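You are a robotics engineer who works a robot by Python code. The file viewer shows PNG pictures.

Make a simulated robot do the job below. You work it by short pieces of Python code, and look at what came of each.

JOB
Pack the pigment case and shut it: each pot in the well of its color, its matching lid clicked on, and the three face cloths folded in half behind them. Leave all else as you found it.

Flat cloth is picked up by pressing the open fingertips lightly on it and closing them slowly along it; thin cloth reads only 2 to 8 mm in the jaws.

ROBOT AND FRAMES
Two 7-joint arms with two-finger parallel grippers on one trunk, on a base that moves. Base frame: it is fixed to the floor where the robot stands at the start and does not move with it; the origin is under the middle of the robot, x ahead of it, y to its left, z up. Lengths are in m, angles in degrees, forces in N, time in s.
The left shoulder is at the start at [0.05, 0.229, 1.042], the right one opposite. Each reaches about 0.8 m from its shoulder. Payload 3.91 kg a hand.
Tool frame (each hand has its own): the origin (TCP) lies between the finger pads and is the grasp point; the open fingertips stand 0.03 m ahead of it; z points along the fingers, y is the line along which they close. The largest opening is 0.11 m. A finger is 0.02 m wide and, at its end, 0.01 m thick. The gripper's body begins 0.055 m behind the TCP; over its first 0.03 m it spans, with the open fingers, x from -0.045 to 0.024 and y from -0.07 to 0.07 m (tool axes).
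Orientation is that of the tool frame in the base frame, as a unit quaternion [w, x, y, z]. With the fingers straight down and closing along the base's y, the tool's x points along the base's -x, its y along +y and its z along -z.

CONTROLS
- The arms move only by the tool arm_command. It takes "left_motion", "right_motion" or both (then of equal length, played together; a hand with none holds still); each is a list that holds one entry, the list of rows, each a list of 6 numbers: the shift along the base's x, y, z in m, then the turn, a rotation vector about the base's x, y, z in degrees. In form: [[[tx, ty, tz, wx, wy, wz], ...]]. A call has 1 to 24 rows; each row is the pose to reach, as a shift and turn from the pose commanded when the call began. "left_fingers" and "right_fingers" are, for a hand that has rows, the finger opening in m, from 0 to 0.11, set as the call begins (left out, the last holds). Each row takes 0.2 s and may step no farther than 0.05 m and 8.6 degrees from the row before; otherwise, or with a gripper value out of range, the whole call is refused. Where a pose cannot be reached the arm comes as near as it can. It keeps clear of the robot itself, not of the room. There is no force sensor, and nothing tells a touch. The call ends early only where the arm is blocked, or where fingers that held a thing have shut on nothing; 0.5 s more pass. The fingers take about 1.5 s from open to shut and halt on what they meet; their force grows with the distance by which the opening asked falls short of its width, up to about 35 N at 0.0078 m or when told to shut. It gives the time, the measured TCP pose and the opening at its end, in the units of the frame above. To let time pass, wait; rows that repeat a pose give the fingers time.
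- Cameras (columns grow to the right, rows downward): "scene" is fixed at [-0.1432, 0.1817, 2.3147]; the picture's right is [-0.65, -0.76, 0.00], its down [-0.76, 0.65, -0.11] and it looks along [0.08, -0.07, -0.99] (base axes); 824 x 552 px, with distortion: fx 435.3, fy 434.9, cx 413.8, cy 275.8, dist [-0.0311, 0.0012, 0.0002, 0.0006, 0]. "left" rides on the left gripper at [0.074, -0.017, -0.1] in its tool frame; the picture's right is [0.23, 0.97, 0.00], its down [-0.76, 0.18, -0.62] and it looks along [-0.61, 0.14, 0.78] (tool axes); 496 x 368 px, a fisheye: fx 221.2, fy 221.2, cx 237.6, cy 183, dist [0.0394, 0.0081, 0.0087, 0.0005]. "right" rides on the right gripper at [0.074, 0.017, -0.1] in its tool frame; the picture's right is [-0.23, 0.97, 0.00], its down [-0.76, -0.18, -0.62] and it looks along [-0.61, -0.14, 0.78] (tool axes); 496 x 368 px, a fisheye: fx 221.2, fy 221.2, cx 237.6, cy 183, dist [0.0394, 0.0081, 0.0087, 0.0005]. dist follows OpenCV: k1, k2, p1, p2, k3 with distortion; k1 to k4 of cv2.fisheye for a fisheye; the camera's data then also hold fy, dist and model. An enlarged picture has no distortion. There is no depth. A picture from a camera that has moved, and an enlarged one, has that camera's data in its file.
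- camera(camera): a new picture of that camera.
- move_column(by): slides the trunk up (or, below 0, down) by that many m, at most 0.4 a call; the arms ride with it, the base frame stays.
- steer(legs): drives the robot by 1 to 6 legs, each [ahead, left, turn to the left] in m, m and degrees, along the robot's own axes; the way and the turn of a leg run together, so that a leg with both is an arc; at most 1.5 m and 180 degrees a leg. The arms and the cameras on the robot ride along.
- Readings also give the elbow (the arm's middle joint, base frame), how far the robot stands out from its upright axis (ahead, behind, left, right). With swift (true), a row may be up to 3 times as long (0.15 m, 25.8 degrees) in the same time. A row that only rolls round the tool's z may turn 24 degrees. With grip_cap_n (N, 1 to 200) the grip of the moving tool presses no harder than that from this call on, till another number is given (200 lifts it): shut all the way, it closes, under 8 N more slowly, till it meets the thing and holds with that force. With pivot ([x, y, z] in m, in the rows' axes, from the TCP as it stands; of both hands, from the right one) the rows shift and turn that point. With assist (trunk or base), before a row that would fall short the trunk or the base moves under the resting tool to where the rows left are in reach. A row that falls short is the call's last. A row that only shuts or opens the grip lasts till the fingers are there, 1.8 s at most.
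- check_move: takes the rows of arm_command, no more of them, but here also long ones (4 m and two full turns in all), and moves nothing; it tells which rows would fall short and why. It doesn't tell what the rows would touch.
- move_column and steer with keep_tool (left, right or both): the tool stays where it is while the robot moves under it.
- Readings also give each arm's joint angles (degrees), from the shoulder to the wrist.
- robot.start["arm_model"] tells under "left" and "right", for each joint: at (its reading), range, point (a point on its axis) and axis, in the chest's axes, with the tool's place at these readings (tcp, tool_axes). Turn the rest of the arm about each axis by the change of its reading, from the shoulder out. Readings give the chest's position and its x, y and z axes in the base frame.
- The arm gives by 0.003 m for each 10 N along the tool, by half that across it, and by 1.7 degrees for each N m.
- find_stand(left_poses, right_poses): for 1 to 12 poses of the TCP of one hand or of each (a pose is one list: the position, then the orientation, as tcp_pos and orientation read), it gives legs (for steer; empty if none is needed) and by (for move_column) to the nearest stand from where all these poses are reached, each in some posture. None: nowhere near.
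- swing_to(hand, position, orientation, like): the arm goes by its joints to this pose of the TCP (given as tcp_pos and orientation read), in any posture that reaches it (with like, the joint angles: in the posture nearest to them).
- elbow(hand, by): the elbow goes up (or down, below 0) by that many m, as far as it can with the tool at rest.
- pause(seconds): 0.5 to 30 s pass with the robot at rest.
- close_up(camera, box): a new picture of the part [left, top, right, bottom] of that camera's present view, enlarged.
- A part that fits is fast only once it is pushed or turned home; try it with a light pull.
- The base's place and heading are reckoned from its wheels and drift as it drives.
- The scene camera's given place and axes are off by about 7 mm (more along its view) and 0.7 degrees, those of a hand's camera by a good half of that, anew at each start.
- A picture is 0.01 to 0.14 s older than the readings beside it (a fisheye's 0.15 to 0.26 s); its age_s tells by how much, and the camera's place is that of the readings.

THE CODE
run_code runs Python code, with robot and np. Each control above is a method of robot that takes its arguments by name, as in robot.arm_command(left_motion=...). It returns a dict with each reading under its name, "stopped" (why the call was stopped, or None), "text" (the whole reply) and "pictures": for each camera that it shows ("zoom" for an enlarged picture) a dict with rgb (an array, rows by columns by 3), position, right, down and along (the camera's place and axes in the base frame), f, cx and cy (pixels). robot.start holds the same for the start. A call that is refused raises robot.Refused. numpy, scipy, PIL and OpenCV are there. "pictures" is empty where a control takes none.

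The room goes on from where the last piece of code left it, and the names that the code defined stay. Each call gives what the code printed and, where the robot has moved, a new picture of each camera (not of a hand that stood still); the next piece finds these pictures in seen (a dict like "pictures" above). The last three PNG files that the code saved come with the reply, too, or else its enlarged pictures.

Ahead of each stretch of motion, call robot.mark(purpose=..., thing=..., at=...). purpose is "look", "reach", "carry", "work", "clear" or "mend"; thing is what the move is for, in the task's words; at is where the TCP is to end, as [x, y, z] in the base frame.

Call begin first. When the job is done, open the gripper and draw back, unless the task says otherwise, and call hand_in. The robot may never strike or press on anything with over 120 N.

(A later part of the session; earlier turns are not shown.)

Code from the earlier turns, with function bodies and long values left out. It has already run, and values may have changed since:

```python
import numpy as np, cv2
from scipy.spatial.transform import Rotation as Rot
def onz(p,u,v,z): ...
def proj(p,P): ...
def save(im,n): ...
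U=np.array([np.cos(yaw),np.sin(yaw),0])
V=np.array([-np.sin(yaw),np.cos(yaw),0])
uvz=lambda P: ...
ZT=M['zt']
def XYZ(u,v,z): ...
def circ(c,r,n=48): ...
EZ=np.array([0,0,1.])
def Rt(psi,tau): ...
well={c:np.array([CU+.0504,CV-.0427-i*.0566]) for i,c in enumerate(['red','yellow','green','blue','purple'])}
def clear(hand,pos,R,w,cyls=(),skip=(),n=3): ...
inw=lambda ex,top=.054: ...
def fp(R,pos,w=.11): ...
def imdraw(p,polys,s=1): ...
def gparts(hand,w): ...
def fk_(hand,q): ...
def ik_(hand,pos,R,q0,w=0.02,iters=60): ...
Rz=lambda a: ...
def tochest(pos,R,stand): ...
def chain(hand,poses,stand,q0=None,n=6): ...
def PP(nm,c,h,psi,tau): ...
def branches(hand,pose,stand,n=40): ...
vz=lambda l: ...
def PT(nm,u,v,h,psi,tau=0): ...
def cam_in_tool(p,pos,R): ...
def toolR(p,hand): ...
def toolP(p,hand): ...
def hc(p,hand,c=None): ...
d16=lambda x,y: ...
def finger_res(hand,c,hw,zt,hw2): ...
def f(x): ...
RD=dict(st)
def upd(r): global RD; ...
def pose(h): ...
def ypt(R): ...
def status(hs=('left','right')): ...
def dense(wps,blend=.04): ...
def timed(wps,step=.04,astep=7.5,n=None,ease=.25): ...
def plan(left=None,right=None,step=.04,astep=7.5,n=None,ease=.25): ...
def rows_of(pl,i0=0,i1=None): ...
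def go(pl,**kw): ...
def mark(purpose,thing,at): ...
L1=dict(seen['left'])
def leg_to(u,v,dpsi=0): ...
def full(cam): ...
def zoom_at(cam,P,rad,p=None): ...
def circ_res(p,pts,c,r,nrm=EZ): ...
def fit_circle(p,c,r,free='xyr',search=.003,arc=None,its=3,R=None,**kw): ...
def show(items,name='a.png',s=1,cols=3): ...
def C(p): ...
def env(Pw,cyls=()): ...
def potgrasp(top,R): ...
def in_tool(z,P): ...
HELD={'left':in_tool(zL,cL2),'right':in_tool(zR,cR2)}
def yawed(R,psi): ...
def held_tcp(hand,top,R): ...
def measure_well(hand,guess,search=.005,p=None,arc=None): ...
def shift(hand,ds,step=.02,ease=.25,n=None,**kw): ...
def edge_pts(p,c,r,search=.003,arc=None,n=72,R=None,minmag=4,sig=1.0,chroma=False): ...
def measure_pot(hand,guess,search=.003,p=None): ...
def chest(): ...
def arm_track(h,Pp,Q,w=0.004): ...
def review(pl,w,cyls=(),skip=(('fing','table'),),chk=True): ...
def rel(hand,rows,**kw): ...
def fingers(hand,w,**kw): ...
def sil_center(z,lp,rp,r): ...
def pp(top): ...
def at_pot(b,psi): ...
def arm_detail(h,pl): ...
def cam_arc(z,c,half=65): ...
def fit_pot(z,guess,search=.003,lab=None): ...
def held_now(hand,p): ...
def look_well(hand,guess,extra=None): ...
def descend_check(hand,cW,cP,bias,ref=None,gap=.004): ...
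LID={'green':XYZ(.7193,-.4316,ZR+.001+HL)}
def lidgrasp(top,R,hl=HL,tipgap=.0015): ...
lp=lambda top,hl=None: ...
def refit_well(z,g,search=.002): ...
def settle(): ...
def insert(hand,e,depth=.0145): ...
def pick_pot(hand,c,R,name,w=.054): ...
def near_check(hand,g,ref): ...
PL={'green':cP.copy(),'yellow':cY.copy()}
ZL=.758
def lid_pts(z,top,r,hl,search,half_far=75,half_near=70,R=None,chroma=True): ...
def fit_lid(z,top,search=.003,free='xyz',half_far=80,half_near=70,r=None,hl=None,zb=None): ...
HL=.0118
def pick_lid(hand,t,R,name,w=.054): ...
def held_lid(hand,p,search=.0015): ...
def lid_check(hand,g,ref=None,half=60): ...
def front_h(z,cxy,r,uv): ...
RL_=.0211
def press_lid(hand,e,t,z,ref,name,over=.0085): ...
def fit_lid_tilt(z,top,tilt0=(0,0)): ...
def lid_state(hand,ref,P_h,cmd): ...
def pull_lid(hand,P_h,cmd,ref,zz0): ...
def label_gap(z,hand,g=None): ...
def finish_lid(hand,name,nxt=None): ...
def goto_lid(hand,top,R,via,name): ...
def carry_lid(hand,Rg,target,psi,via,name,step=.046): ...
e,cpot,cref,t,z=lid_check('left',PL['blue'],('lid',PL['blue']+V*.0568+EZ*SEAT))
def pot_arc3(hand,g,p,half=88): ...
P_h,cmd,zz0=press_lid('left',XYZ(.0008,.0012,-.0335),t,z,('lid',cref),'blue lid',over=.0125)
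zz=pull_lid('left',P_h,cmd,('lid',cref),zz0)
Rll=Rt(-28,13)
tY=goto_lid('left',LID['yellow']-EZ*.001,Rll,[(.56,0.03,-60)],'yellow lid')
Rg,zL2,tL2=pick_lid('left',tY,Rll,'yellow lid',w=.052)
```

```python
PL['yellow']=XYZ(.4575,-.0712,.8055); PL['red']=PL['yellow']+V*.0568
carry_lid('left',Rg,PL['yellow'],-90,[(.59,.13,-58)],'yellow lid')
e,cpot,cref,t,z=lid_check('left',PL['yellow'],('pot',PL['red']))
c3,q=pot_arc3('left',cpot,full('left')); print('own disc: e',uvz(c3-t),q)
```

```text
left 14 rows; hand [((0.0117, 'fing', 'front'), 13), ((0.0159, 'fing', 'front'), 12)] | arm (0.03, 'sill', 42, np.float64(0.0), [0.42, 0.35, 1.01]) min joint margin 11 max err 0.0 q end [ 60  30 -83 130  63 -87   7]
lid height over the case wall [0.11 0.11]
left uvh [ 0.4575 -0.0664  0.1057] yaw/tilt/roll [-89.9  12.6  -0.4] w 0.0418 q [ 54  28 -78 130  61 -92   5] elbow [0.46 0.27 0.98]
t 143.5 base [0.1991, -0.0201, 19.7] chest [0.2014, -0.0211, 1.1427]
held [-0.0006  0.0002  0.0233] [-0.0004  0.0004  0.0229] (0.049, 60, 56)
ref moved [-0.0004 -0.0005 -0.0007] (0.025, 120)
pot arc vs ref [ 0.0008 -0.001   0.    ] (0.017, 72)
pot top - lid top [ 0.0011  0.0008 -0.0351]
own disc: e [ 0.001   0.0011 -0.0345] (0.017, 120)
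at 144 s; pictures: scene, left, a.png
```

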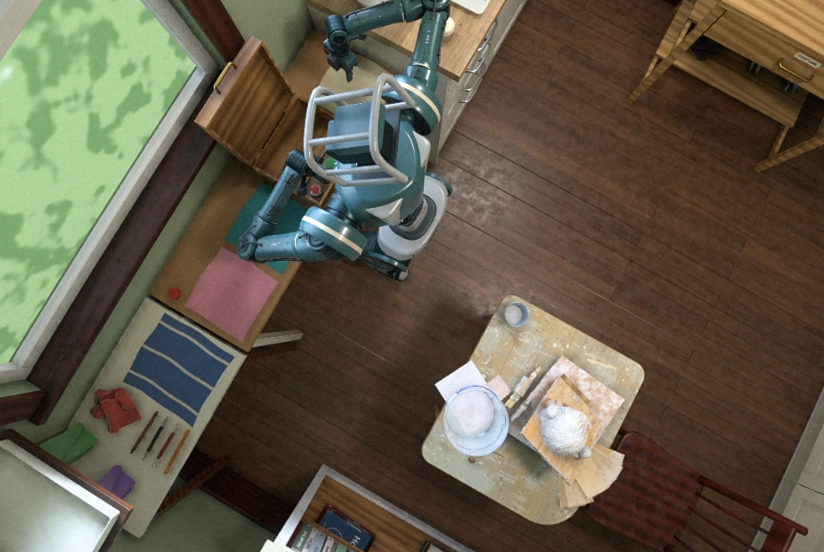

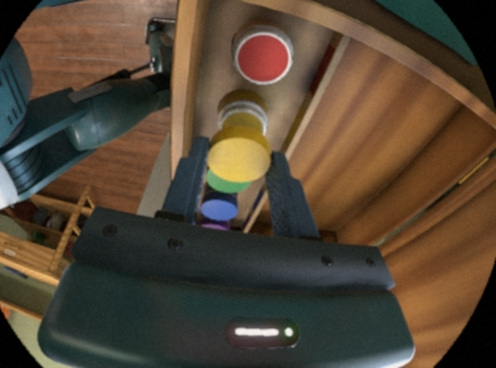

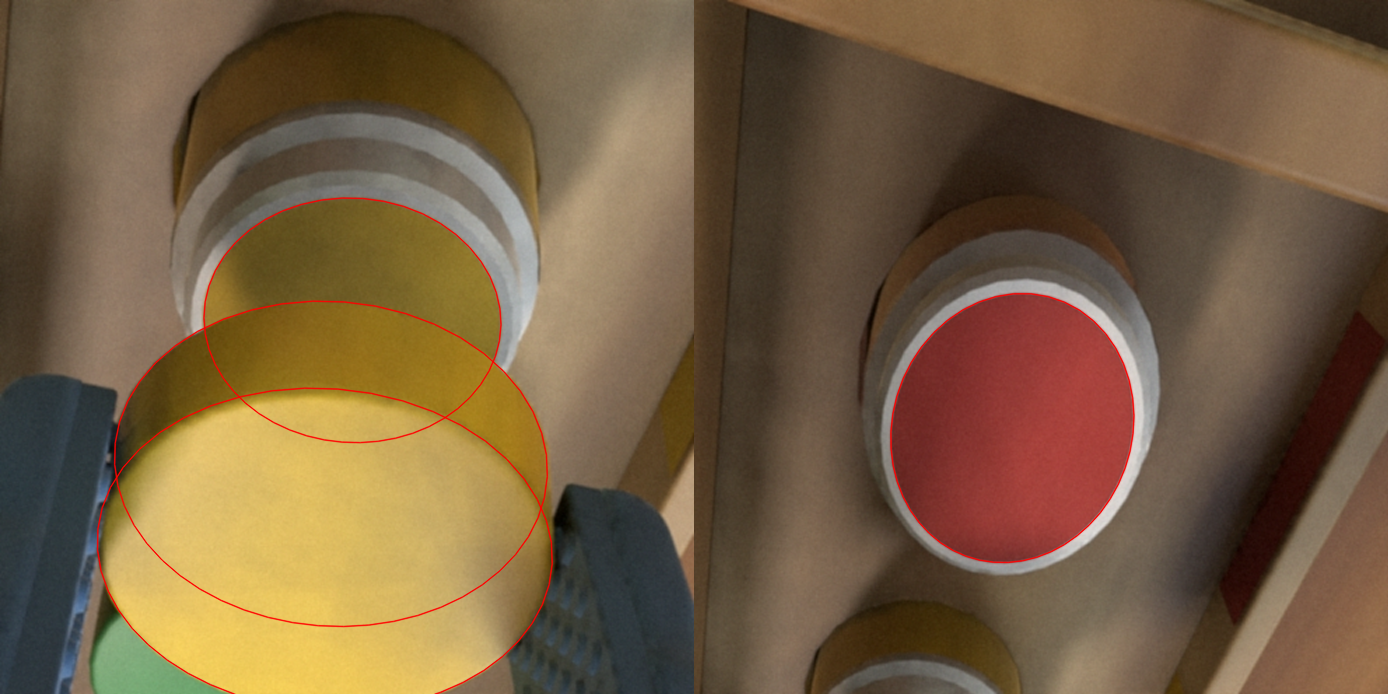

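```python
P_h,cmd,zz0=press_lid('left',XYZ(.001,.0008,-.0347),t,z,('pot',cref),'yellow lid',over=.0125)
print(label_gap(zz0,'left'))
```

```text
expected seat -0.0289
held [-0.0009  0.0002  0.0212] was [-0.0006  0.0002  0.0233] tilt [-0.3265  0.1315] 0.042 | tool moved [ 0.0012  0.0013 -0.0307] cmd -0.0414 [-90.2  13.1   0. ]
lid top - ref top [ 0.0008 -0.0577  0.0064] ref moved [0.0002 0.0004 0.0001] (0.025, 120) w 0.0418
(array([15.1 , 14.75, 14.8 , 14.7 , 14.55, 14.9 , 14.5 ]), array([-0.3265,  0.1315]))
at 146 s; pictures: scene, left, a.png
```

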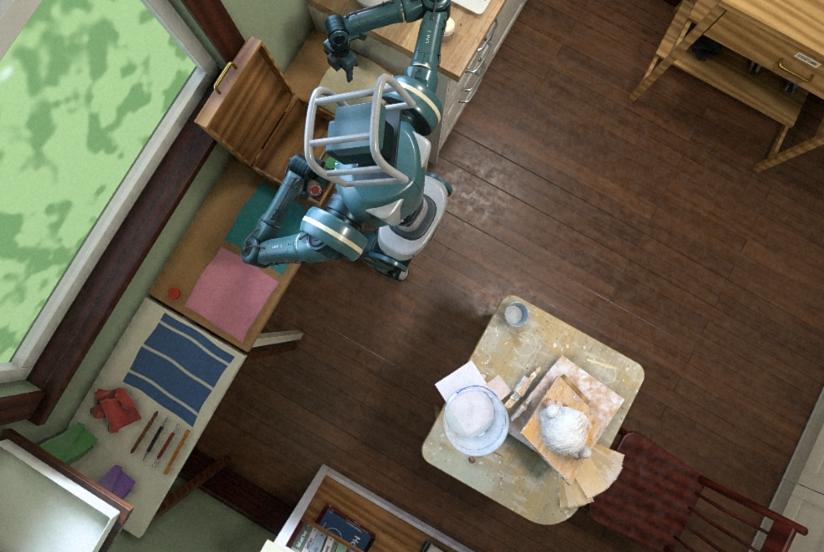

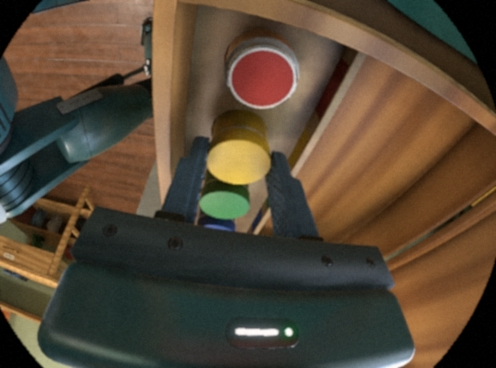

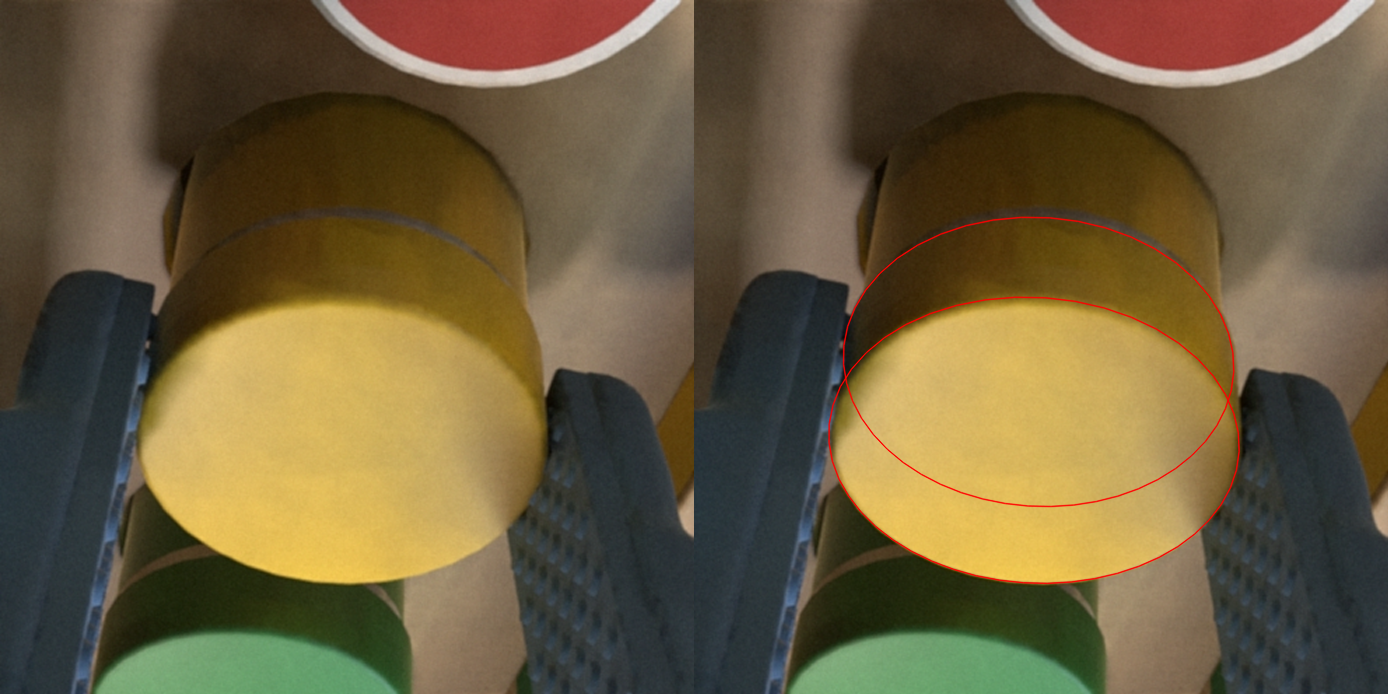

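```python
HELD['left']=XYZ(0,0,0)+np.array([-.0009,.0002,.0212])
zz=pull_lid('left',P_h,cmd,('pot',cref),zz0); print(label_gap(zz,'left'))
```

```text
held [-0.001   0.0002  0.0212] was [-0.0009  0.0002  0.0212] tilt [0.0745 0.3959] 0.056 | tool moved [ 0.0012  0.0013 -0.0263] cmd -0.0257 [-90.1  12.6  -0.3]
lid top - ref top [ 0.0009 -0.0574  0.011 ] ref moved [ 0.      0.0003 -0.    ] (0.023, 120) w 0.0418
(array([14.85, 14.85, 14.8 , 14.95, 15.  , 14.7 , 14.3 ]), array([0.0745, 0.3959]))
at 147 s; pictures: scene, left, a.png
```

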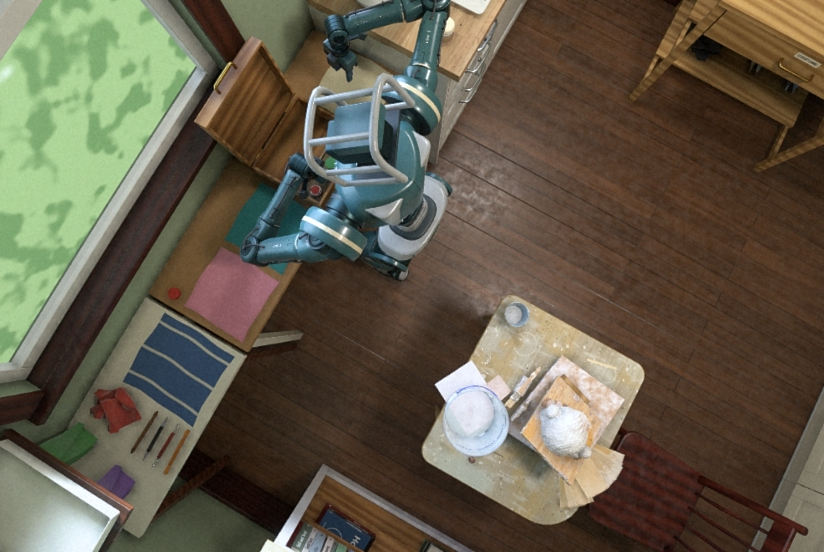

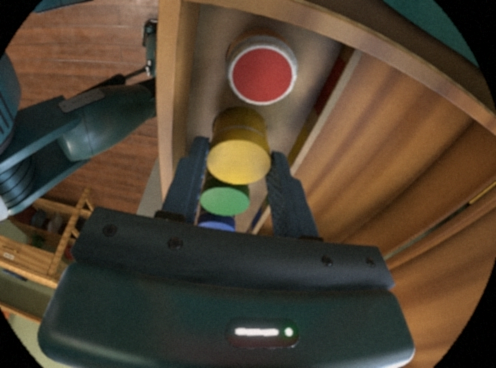

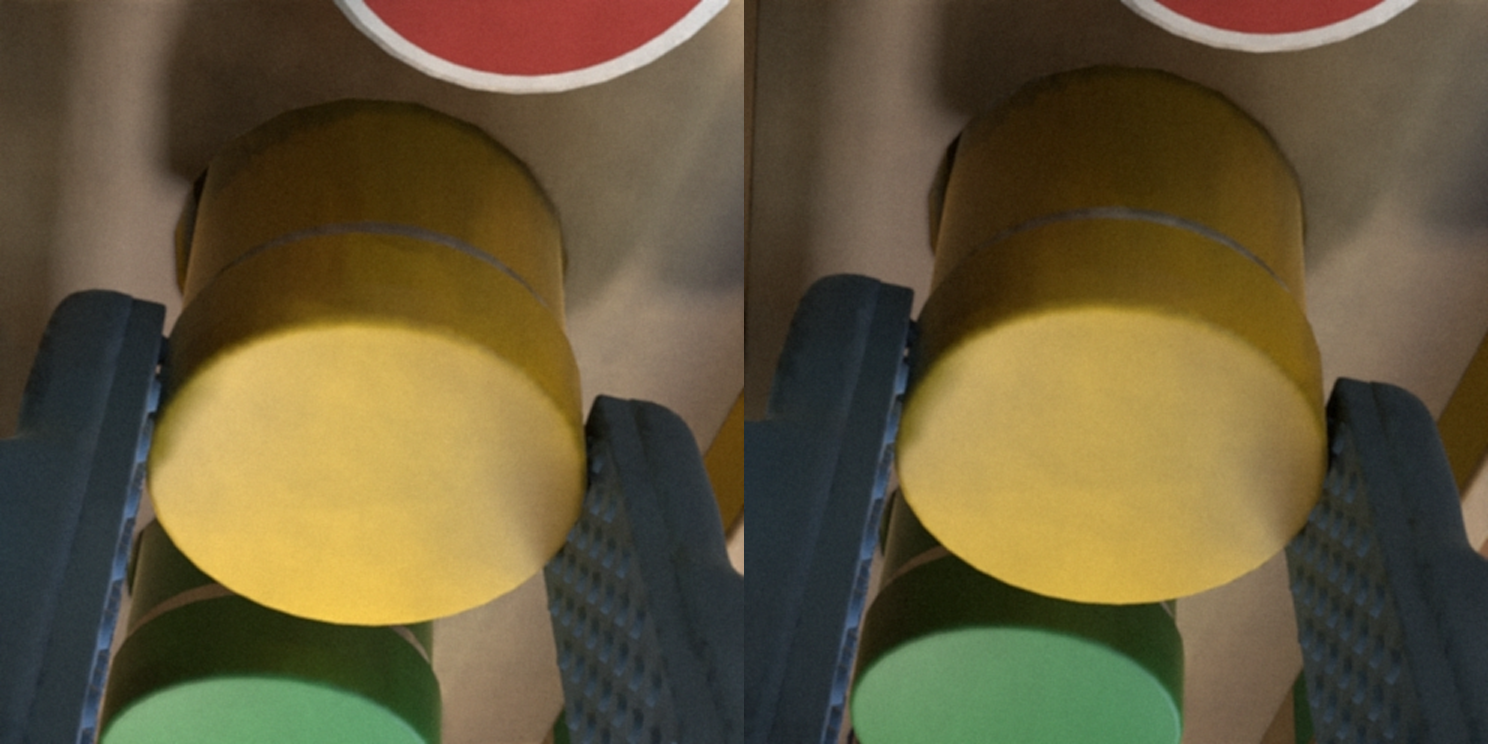

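```python
def Rc(psi,lean=0,tau=0):
    return Rot.from_rotvec(-V*np.radians(lean)).as_matrix()@Rt(psi,tau)   # lean>0: fingers point forward, hand toward the robot
print(uvz(Rc(90,30)[:,2]))
def PC(nm,u,v,h,psi,lean=0,tau=0): R=Rc(psi,lean,tau); return (nm,XYZ(u,v,ZT+h)-R[:,2]*.03,R)
for stand in [(.18,.165,1.142)]:
    chain('left',[PP('red lid',(.722,.564),.015,0,13),PP('red pot',well['red'],.06,-90,13),PC('teal',.546,.271,0,-90),PC('teal up',.546,.271,.21,-90),PC('case up',.64,-.039,.21,-90),PC('case low',.64,-.039,.12,-90),PC('case down',.55,-.039,.03,-90,30),PC('pink',.546,.546,0,-90)],stand,q0=RD['left_joint angles'],n=4)
    chain('right',[PC('teal',.546,.091,0,90),PC('teal up',.546,.091,.21,90),PC('case up',.64,-.219,.21,90),PC('case low',.64,-.219,.12,90),PC('case down',.55,-.219,.03,90,30),PC('pink',.546,.366,0,90),PC('pink up',.546,.366,.21,90)],stand,q0=RD['right_joint angles'],n=4)
```

```text
[ 0.5   -0.    -0.866]
red lid        [ 55  55 -67  76  68 -67  20] err 0.000 margin 48/18 elbow [ 0.21  0.47 -0.1 ]
red pot        [ 67  -9 -94  93  64 -79  13] err 0.000 margin 14/14 elbow [ 0.33  0.16 -0.12]
teal           [ 68  35 -96 111  66 -79 -10] err 0.000 margin 32/25 elbow [ 0.29  0.39 -0.1 ]
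teal up        [102  37 -95 119 100 -87  -8] err 0.000 margin 24/23 elbow [0.3  0.4  0.05]
case up        [ 96 -23 -89  35  95 -93 -26] err 0.098 margin 0/0 elbow [0.33 0.09 0.03]
case low       [ 83 -23 -89  35  83 -88 -26] err 0.101 margin 0/0 elbow [ 0.33  0.09 -0.03]
case down      [ 62 -22 -99  75  35 -91  11] err 0.000 margin 0/0 elbow [ 0.3   0.09 -0.13]
pink           [ 58  76 -85 109  74 -68 -55] err 0.000 margin 35/21 elbow [ 0.13  0.53 -0.05]
teal           [ 68  29 -96 108  66 -81  -8] err 0.000 margin 34/20 elbow [ 0.31 -0.36 -0.11]
teal up        [103  31 -95 117 100 -87  -5] err 0.000 margin 27/26 elbow [ 0.32 -0.37  0.06]
case up        [ 99  67 -93  95  94 -94 -62] err 0.000 margin 20/20 elbow [ 0.19 -0.51  0.02]
case low       [ 82  67 -87  95  86 -85 -62] err 0.000 margin 29/22 elbow [ 0.19 -0.51 -0.02]
case down      [ 42  92 -80 127  35 -40 -28] err 0.000 margin 17/17 elbow [ 0.06 -0.54 -0.  ]
pink           [ 63 -23 -91  55  64 -84 -10] err 0.001 margin 0/0 elbow [ 0.3  -0.09 -0.13]
pink up        [ 99 -21 -91  65  99 -90  -3] err 0.000 margin 1/1 elbow [ 0.33 -0.1   0.04]
at 147 s; pictures: none, as the robot has not moved
```

```python
PL['red']=cref.copy()
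finish_lid('left','yellow lid')
Rll=Rt(5,13); LID['red']=XYZ(.7215,.5635,ZL+HL)
preR_=lidgrasp(LID['red'],Rll,HL)-Rll[:,2]*.06-U*.015
p0,R0=pose('left'); tgt=preR_-V*.14
pl=plan(left=[(p0+EZ*.055,R0,.02),(XYZ(.56,.13,ZL+.14),Rt(-55,14),.1),(tgt,Rll)],step=.048,astep=8.3)
review(pl,.048,chk=False); print(clear('left',preR_,Rll,.048))
mark('reach','red lid',preR_)
r=go(pl); status()
r=upd(robot.steer(legs=[leg_to(.18,.052)])); settle(); status()
```

```text
left 18 rows; hand [((0.0068, 'fing', 'front'), 0), ((0.0085, 'fing', 'front'), 1)] | arm (0.086, 'sill', 46, np.float64(0.0), [0.35, 0.42, 1.08]) min joint margin 10 max err 0.0 q end [ 57  69 -64  75  78 -69  10]
[(0.0595, 'fing', 'table'), (0.0597, 'body', 'sill'), (0.0875, 'wrist', 'sill')]
left uvh [0.6863 0.4218 0.0932] yaw/tilt/roll [ 5.  13.   0.2] w 0.048 q [ 51  68 -55  76  75 -72  10] elbow [0.34 0.42 1.07]
right uvh [ 0.5499 -0.3998  0.175 ] yaw/tilt/roll [74.9  5.  -0.2] w 0.0477 q [ 84  76 -87 122  89 -83 -30] elbow [ 0.32 -0.62  1.13]
t 152.6 base [0.1991, -0.0201, 19.7] chest [0.2016, -0.021, 1.1422]
left uvh [0.6821 0.568  0.0932] yaw/tilt/roll [ 5.5 13.1  0.3] w 0.048 q [ 51  68 -55  76  75 -72  10] elbow [0.34 0.56 1.07]
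right uvh [ 0.5529 -0.2547  0.175 ] yaw/tilt/roll [75.4  5.  -0.2] w 0.0477 q [ 84  76 -87 122  89 -83 -30] elbow [ 0.33 -0.47  1.13]
t 155.1 base [0.1532, 0.113, 20.3] chest [0.1528, 0.1123, 1.1423]
at 155 s; pictures: scene, right, left
```

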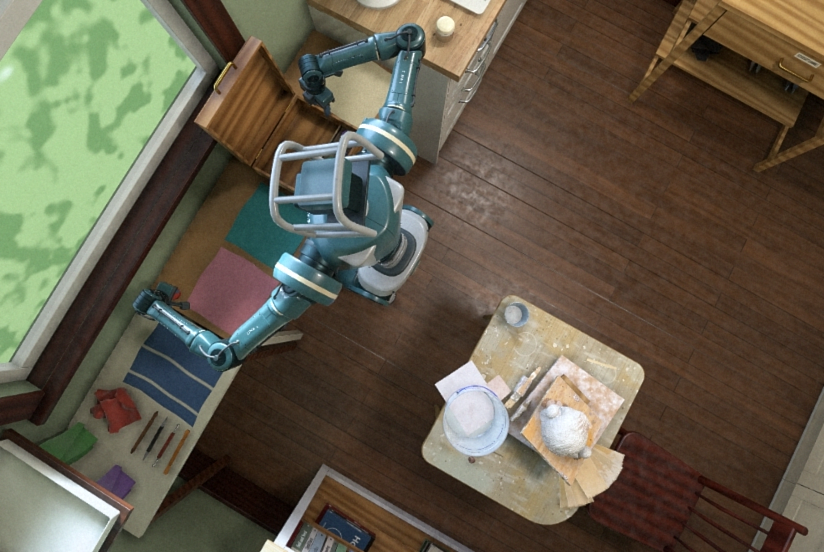

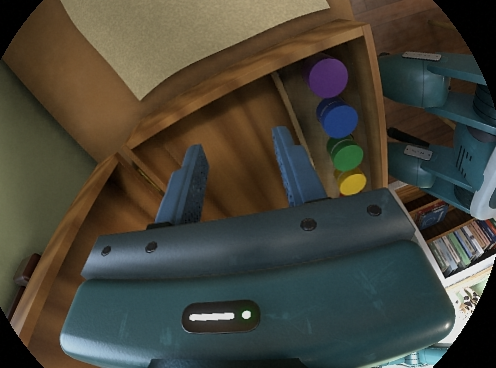

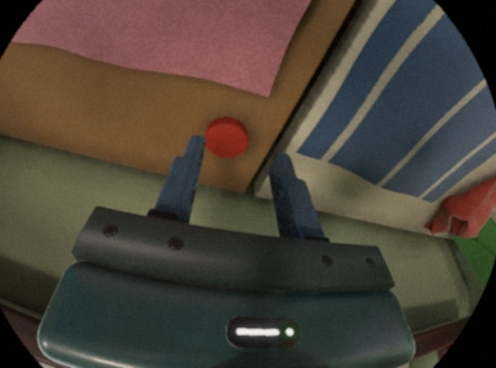

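```python
pl_=full('left'); pr_=full('right'); pl_['cam']='left'; pr_['cam']='right'
g=onz(C(pl_),226,141,ZL+HL); z=zoom_at('left',g-EZ*.006,.032,pl_); tR,_,_,q=fit_lid(z,g,.003); print('red lid',uvz(tR),uvz(tR-LID['red']),q)
items=[(z,lp(tR))]
for nm,uv in (('purple',(328,79)),('blue',(340,122))):
    g=onz(C(pr_),*uv,.8155); zr=zoom_at('right',g,.03,pr_); c,_,_,q=fit_circle(zr,g,RL_-.0002,free='xy',search=.003,chroma=True,minmag=2); c,_,_,q=fit_circle(zr,c,RL_-.0002,free='xyz',search=.001); print(nm,uvz(c),q)
    items.append((zr,[(circ(c,RL_),(255,0,0))]))
show(items)
```

```text
red lid [0.7226 0.5656 0.7708] [0.0011 0.0021 0.001 ] (0.051, 60, 60)
purple [ 0.4594 -0.2333  0.8175] (0.073, 72)
blue [ 0.4593 -0.179   0.8186] (0.105, 72)
at 155 s; pictures: a.png
```

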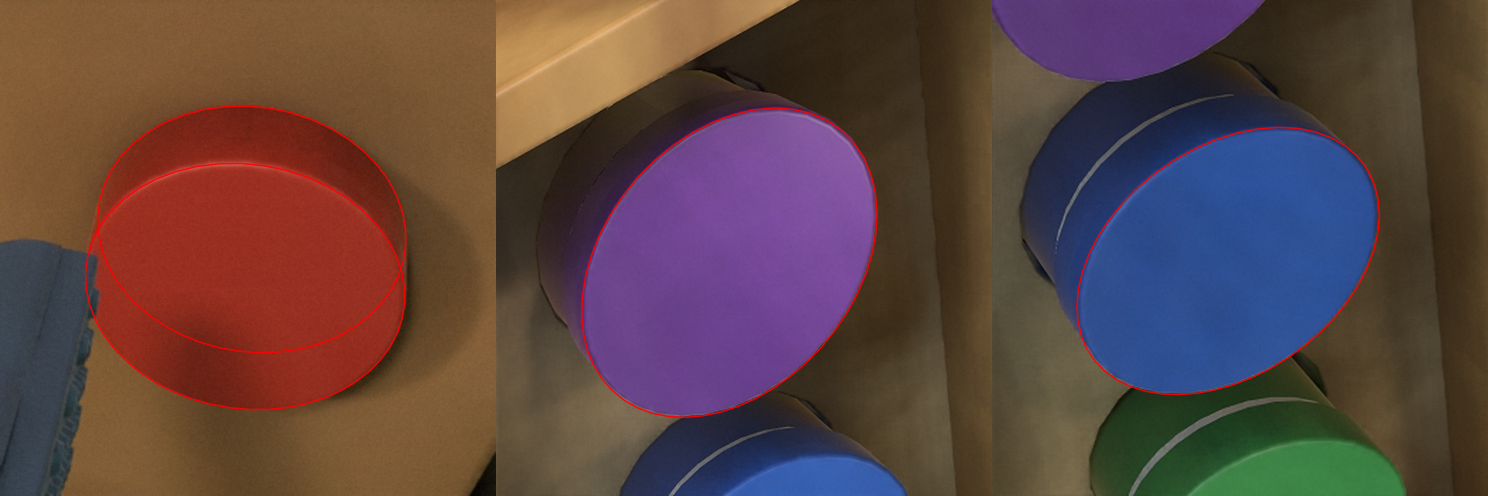

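```python
Rg,zL2,tL2=pick_lid('left',tR-EZ*.0005,Rll,'red lid',w=.054)
assert .040<RD['left_width']<.044
PL['red']=PL['red']+U*.002+V*.0015
OFF=np.array([-.003,.004,.002])
Rw=yawed(Rg,-90); p0=pose('left')[0]; hov=held_tcp('left',PL['red']+EZ*(.024+HL),Rw)
pl=plan(left=[(p0+EZ*.045-U*.025,Rg,.03),(XYZ(.58,.33,hov[2]+.035),yawed(Rg,-48),.12),(hov+EZ*.032,Rw,.03),(hov,Rw)],step=.048,astep=8.4); review(pl,.042,chk=False)
print(np.round([uvz(p+R@HELD['left'])-[0,0,.758+HL] for p,R in zip(pl['left'][1],pl['left'][2].as_matrix())][-7:],3))
```

```text
width 0.0422 held [-0.0011  0.0005  0.0226] [-0.001   0.0008 -0.0004] (0.069, 60, 60)
left 21 rows; hand [((0.0118, 'fing', 'front'), 20), ((0.0147, 'fing', 'front'), 19)] | arm (0.051, 'sill', 48, np.float64(0.0), [0.38, 0.54, 1.04]) min joint margin 13 max err 0.0 q end [ 64  13 -88 118  64 -86  13]
[[ 0.506  0.114  0.104]
 [ 0.49   0.071  0.104]
 [ 0.476  0.033  0.103]
 [ 0.466  0.004  0.102]
 [ 0.46  -0.011  0.088]
 [ 0.459 -0.013  0.075]
 [ 0.459 -0.013  0.071]]
at 158 s; pictures: scene, left, a.png
```

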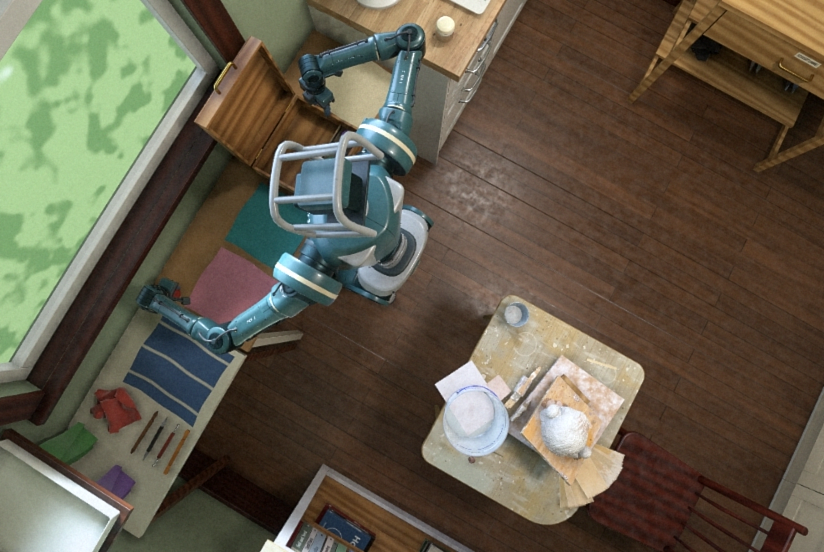

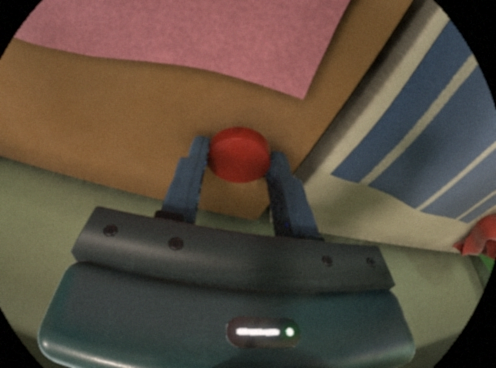

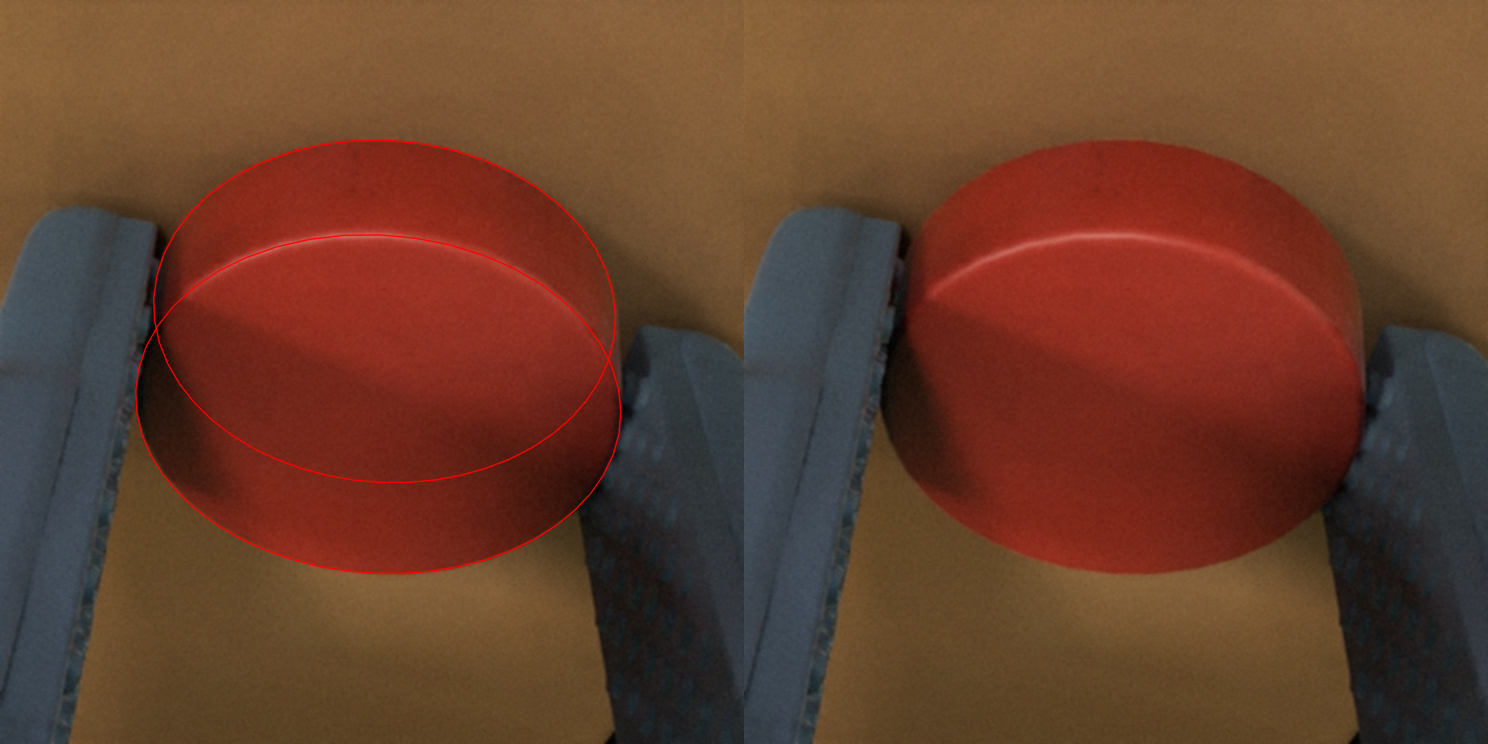

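```python
mark('carry','red lid',hov)
r=go(pl,left_fingers=0,grip_cap_n=200); settle(); status(('left',))
e,cpot,_,t,z=lid_check('left',PL['red'])
c3,q=pot_arc3('left',cpot,full('left')); print('own disc',uvz(c3),'e',uvz(c3-t),q)
```

```text
left uvh [ 0.4587 -0.0075  0.1065] yaw/tilt/roll [-89.9  13.1  -0.1] w 0.0418 q [ 56  12 -80 118  59 -94   9] elbow [0.49 0.33 0.97]
t 162.8 base [0.1532, 0.113, 20.3] chest [0.153, 0.1124, 1.1415]
held [-0.0012  0.0002  0.0226] [-0.0011  0.0005  0.0226] (0.055, 60, 53)
pot arc vs ref [-0.0004 -0.0005  0.    ] (0.013, 72)
pot top - lid top [ 0.0006  0.0009 -0.0368]
own disc [ 0.4587 -0.0139  0.805 ] e [ 0.0005  0.0011 -0.0366] (0.018, 120)
at 163 s; pictures: scene, left, a.png
```

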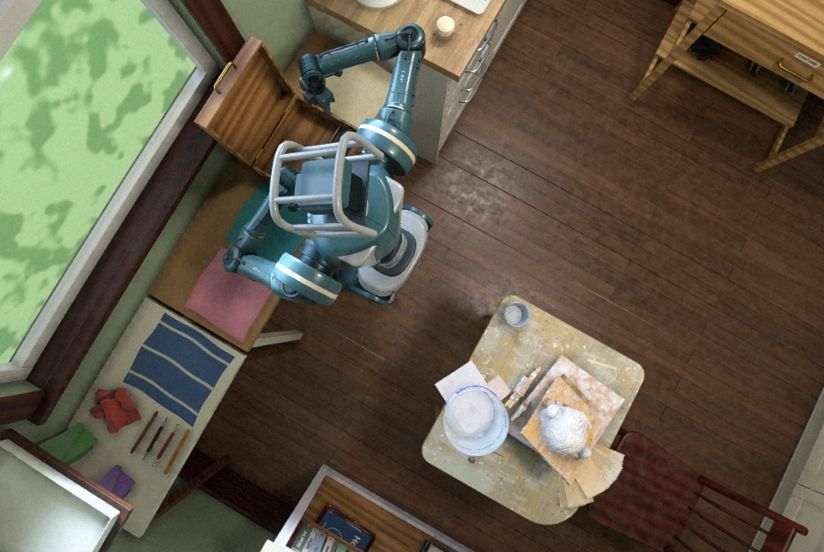

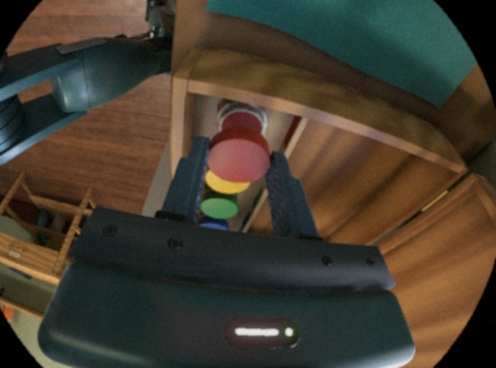

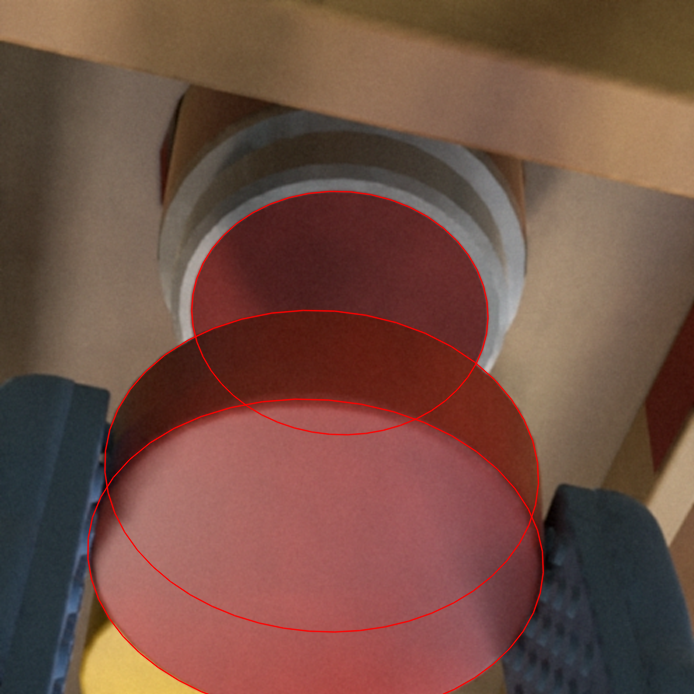

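```python
def lid_state(hand,ref,P_h,cmd):
    p=full(hand); g=held_now(hand,p); zz=zoom_at(hand,g-EZ*.012,.036,p)
    t,tl,q,pol=fit_lid_tilt(zz,g)
    print('held',in_tool(zz,t),'was',HELD[hand],'tilt',tl,q,'| tool moved',uvz(toolP(p,hand)-P_h),'cmd',round(cmd,4),ypt(toolR(p,hand)),'lid top',uvz(t))
    show([(zz,[]),(zz,pol)],s=1.4); return zz,t,None
P_h,cmd,zz0=press_lid('left',XYZ(.0005,.0009,-.0366),t,z,None,'red lid',over=.0125)
```

```text
expected seat -0.0308
held [-0.0017  0.0004  0.0216] was [-0.0012  0.0002  0.0226] tilt [-0.914   0.3384] 0.05 | tool moved [ 0.0009  0.0007 -0.0319] cmd -0.0433 [-90.1  13.9   0.2] lid top [ 0.4593 -0.0147  0.8109]
at 165 s; pictures: scene, left, a.png
```

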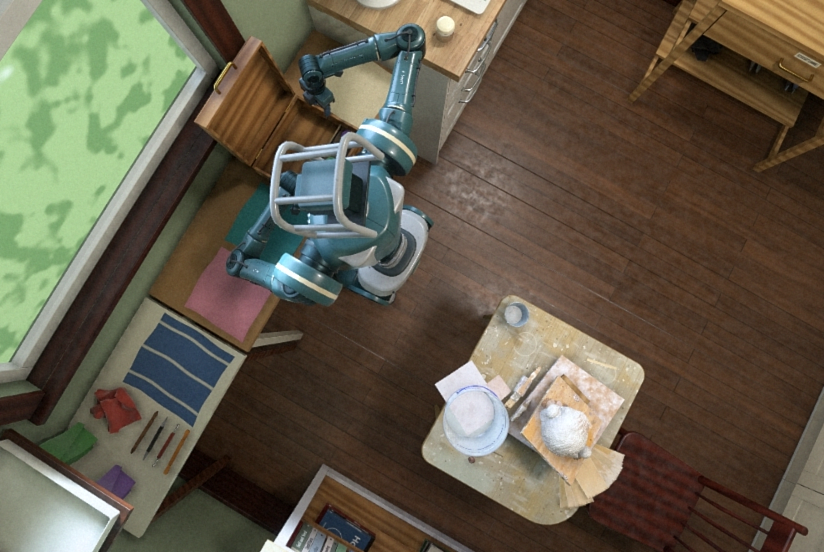

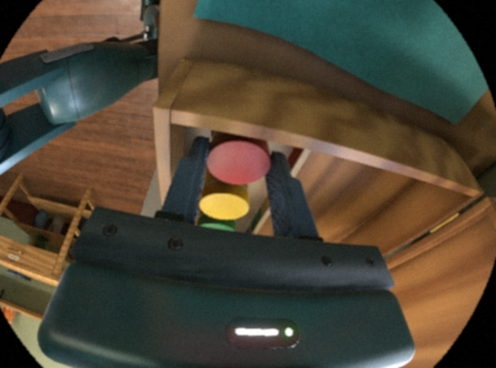

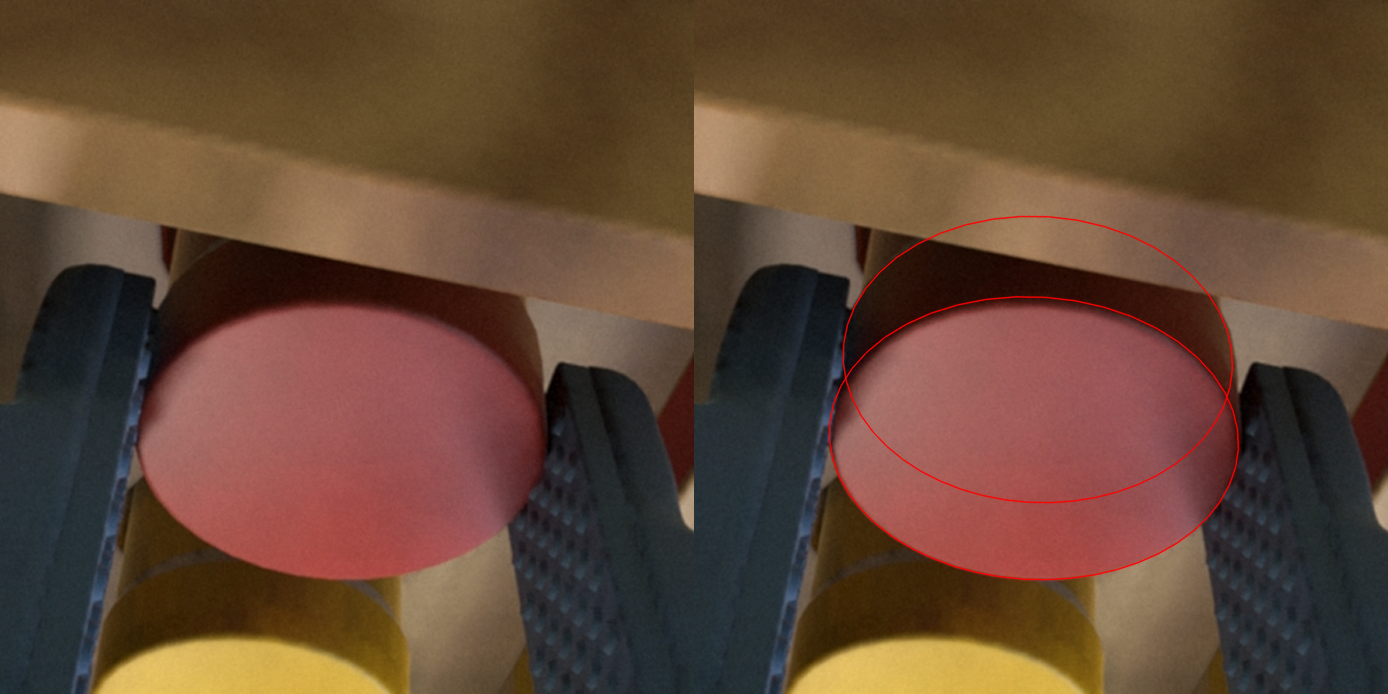

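```python
HELD['left']=np.array([-.0017,.0004,.0216])
dz=(toolP(zz0,'left')-P_h)[2]; up_=dz-cmd+.009
r=rel('left',[EZ*up_*.35,EZ*up_*.7,EZ*up_*.92,EZ*up_]); settle()
zz,t3,_=lid_state('left',None,P_h,cmd+up_); print(label_gap(zz,'left')); show([(zz0,[]),(zz,[])],s=1.5)
```

```text
held [-0.0017  0.0004  0.0216] was [-0.0017  0.0004  0.0216] tilt [-0.0778  0.9622] 0.049 | tool moved [ 0.001   0.0007 -0.0234] cmd -0.0229 [-90.   13.1  -0.3] lid top [ 0.4593 -0.0146  0.8194]
(array([12.  , 18.8 , 19.95, 19.5 , 12.  , 12.  , 14.  ]), array([-0.0778,  0.9622]))
at 167 s; pictures: scene, left, a.png
```

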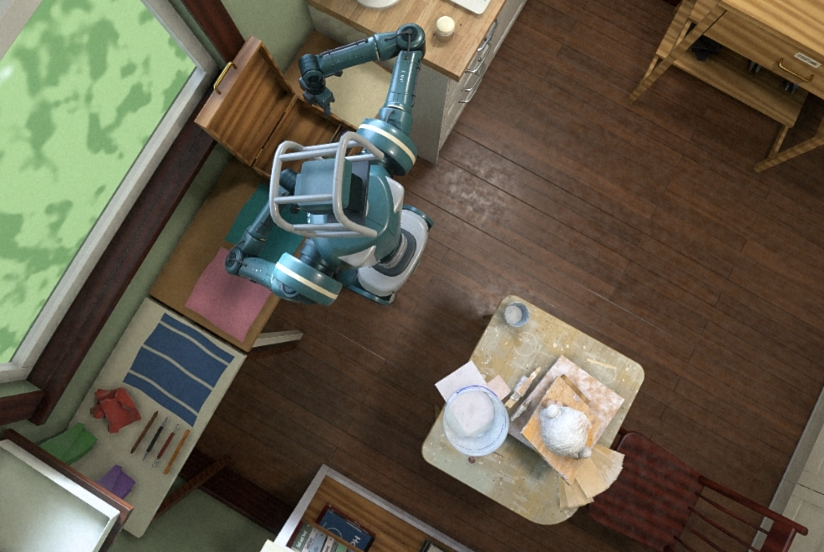

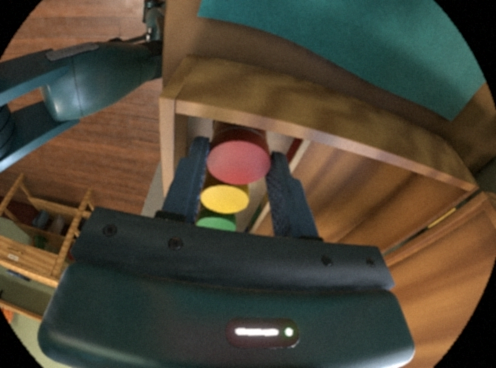

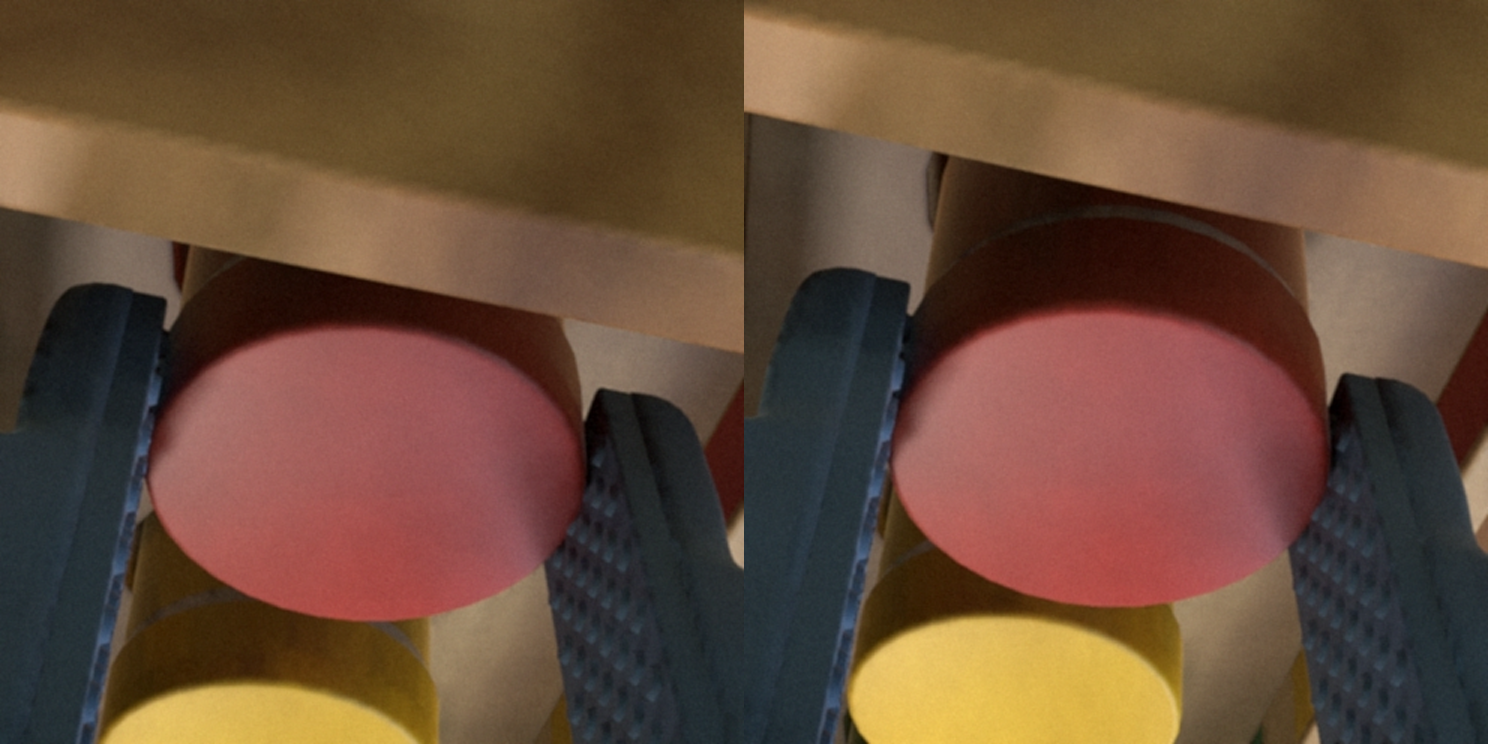

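```python
r=rel('left',[-EZ*.004,-EZ*.0075,-EZ*.0086])
mark('clear','red lid',pose('left')[0]+EZ*.06)
r=fingers('left',.048)
ZH={'left':.758,'right':.763}
def tip(hand,u,v,h,R): return XYZ(u,v,ZH[hand]+h)-R[:,2]*.03
RLc,RRc=Rc(-90),Rc(90)
hl=tip('left',.543,.181+.004+.092,.06,RLc); hr_=tip('right',.542,.181+.008-.092,.06,RRc)
p0,R0=pose('left')
pl=plan(left=[(p0+EZ*.06,R0,.025),(XYZ(.52,.16,ZL+.14),Rc(-90,0,5),.06),(hl,RLc)],right=[(XYZ(.545,-.12,.763+.165),Rc(82,0,3),.06),(hr_+EZ*.055-V*.02,RRc,.05),(hr_,RRc)],step=.042)
review(pl,.048)
print(np.round(np.linalg.norm(pl['left'][1]-pl['right'][1],axis=1),3))
```

```text
left 13 rows; hand [((0.0063, 'fing', 'front'), 0), ((0.0073, 'fing', 'front'), 1)] | arm (0.142, 'lside', 25, np.float64(0.0), [0.48, 0.33, 0.97]) min joint margin 17 max err 0.0 q end [ 67  59 -85 123  72 -84 -26]
right 13 rows; hand [((0.051, 'fing', 'lside'), 10), ((0.0513, 'fing', 'lside'), 9)] | arm (0.128, 'lid', 20, np.float64(0.0), [0.34, -0.47, 1.13]) min joint margin 18 max err 0.0 q end [ 80   8 -98 100  79 -82   3]
every row is in reach
[0.276 0.254 0.221 0.206 0.196 0.187 0.18  0.174 0.169 0.166 0.17  0.177
 0.18 ]
at 169 s; pictures: scene, left
```

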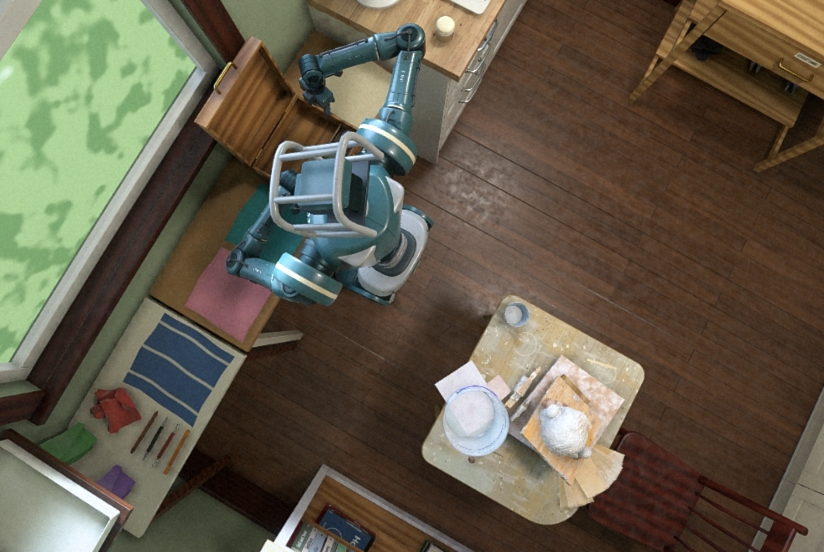

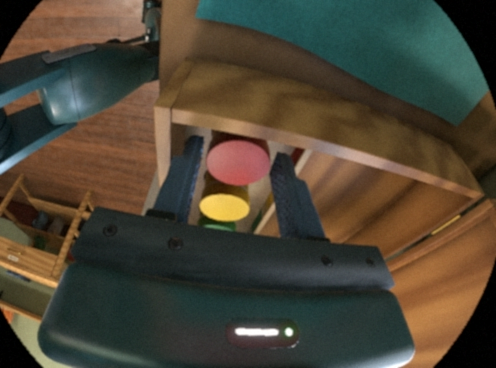

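```python
mark('reach','teal face cloth',hl)
r=go(pl); settle(); status()
def ortho_uv(p,z,u0,u1,v0,v1,res=.0008,grid=.05):
    us=np.arange(u1,u0,-res); vs=np.arange(v1,v0,-res); A,B=np.meshgrid(us,vs,indexing='ij')
    P=A.reshape(-1,1)*U+B.reshape(-1,1)*V+EZ*z; q=C(p)
    uv=proj(q,P).reshape(A.shape+(2,)).astype(np.float32)
    im=cv2.remap(np.ascontiguousarray(q['rgb']),uv[...,0],uv[...,1],cv2.INTER_CUBIC)
    if grid:
        for x in np.arange(np.ceil(u0/grid)*grid,u1,grid):
            r_=int(round((u1-x)/res)); cv2.line(im,(0,r_),(8,r_),(255,255,0),1); cv2.putText(im,'%.2f'%x,(10,r_+4),0,0.4,(255,255,0),1)
        for y in np.arange(np.ceil(v0/grid)*grid,v1,grid):
            c=int(round((v1-y)/res)); cv2.line(im,(c,0),(c,8),(255,255,0),1); cv2.putText(im,'%.2f'%y,(c-15,20),0,0.4,(255,255,0),1)
    return im,us,vs
def fullc(cam): p=full(cam); p['cam']=cam; return p
pl_,pr_=fullc('left'),fullc('right')
save(np.hstack([ortho_uv(pl_,ZH['left']+.002,.37,.73,0,.36)[0],ortho_uv(pr_,ZH['right']+.002,.37,.73,0,.36)[0],ortho_uv(L1,ZL+.002,.37,.73,0,.36)[0]]),'a.png')
```

```text
left uvh [0.5434 0.2768 0.0921] yaw/tilt/roll [-90.2  -0.1   0.3] w 0.0477 q [ 56  58 -72 123  69 -90 -28] elbow [0.39 0.53 1.04]
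right uvh [0.5434 0.0964 0.0974] yaw/tilt/roll [90.2  0.   0. ] w 0.0477 q [ 78   9 -95  99  77 -85   2] elbow [ 0.53 -0.2   1.08]
t 172.8 base [0.1532, 0.1131, 20.3] chest [0.153, 0.1122, 1.1427]
at 173 s; pictures: scene, right, left, a.png
```

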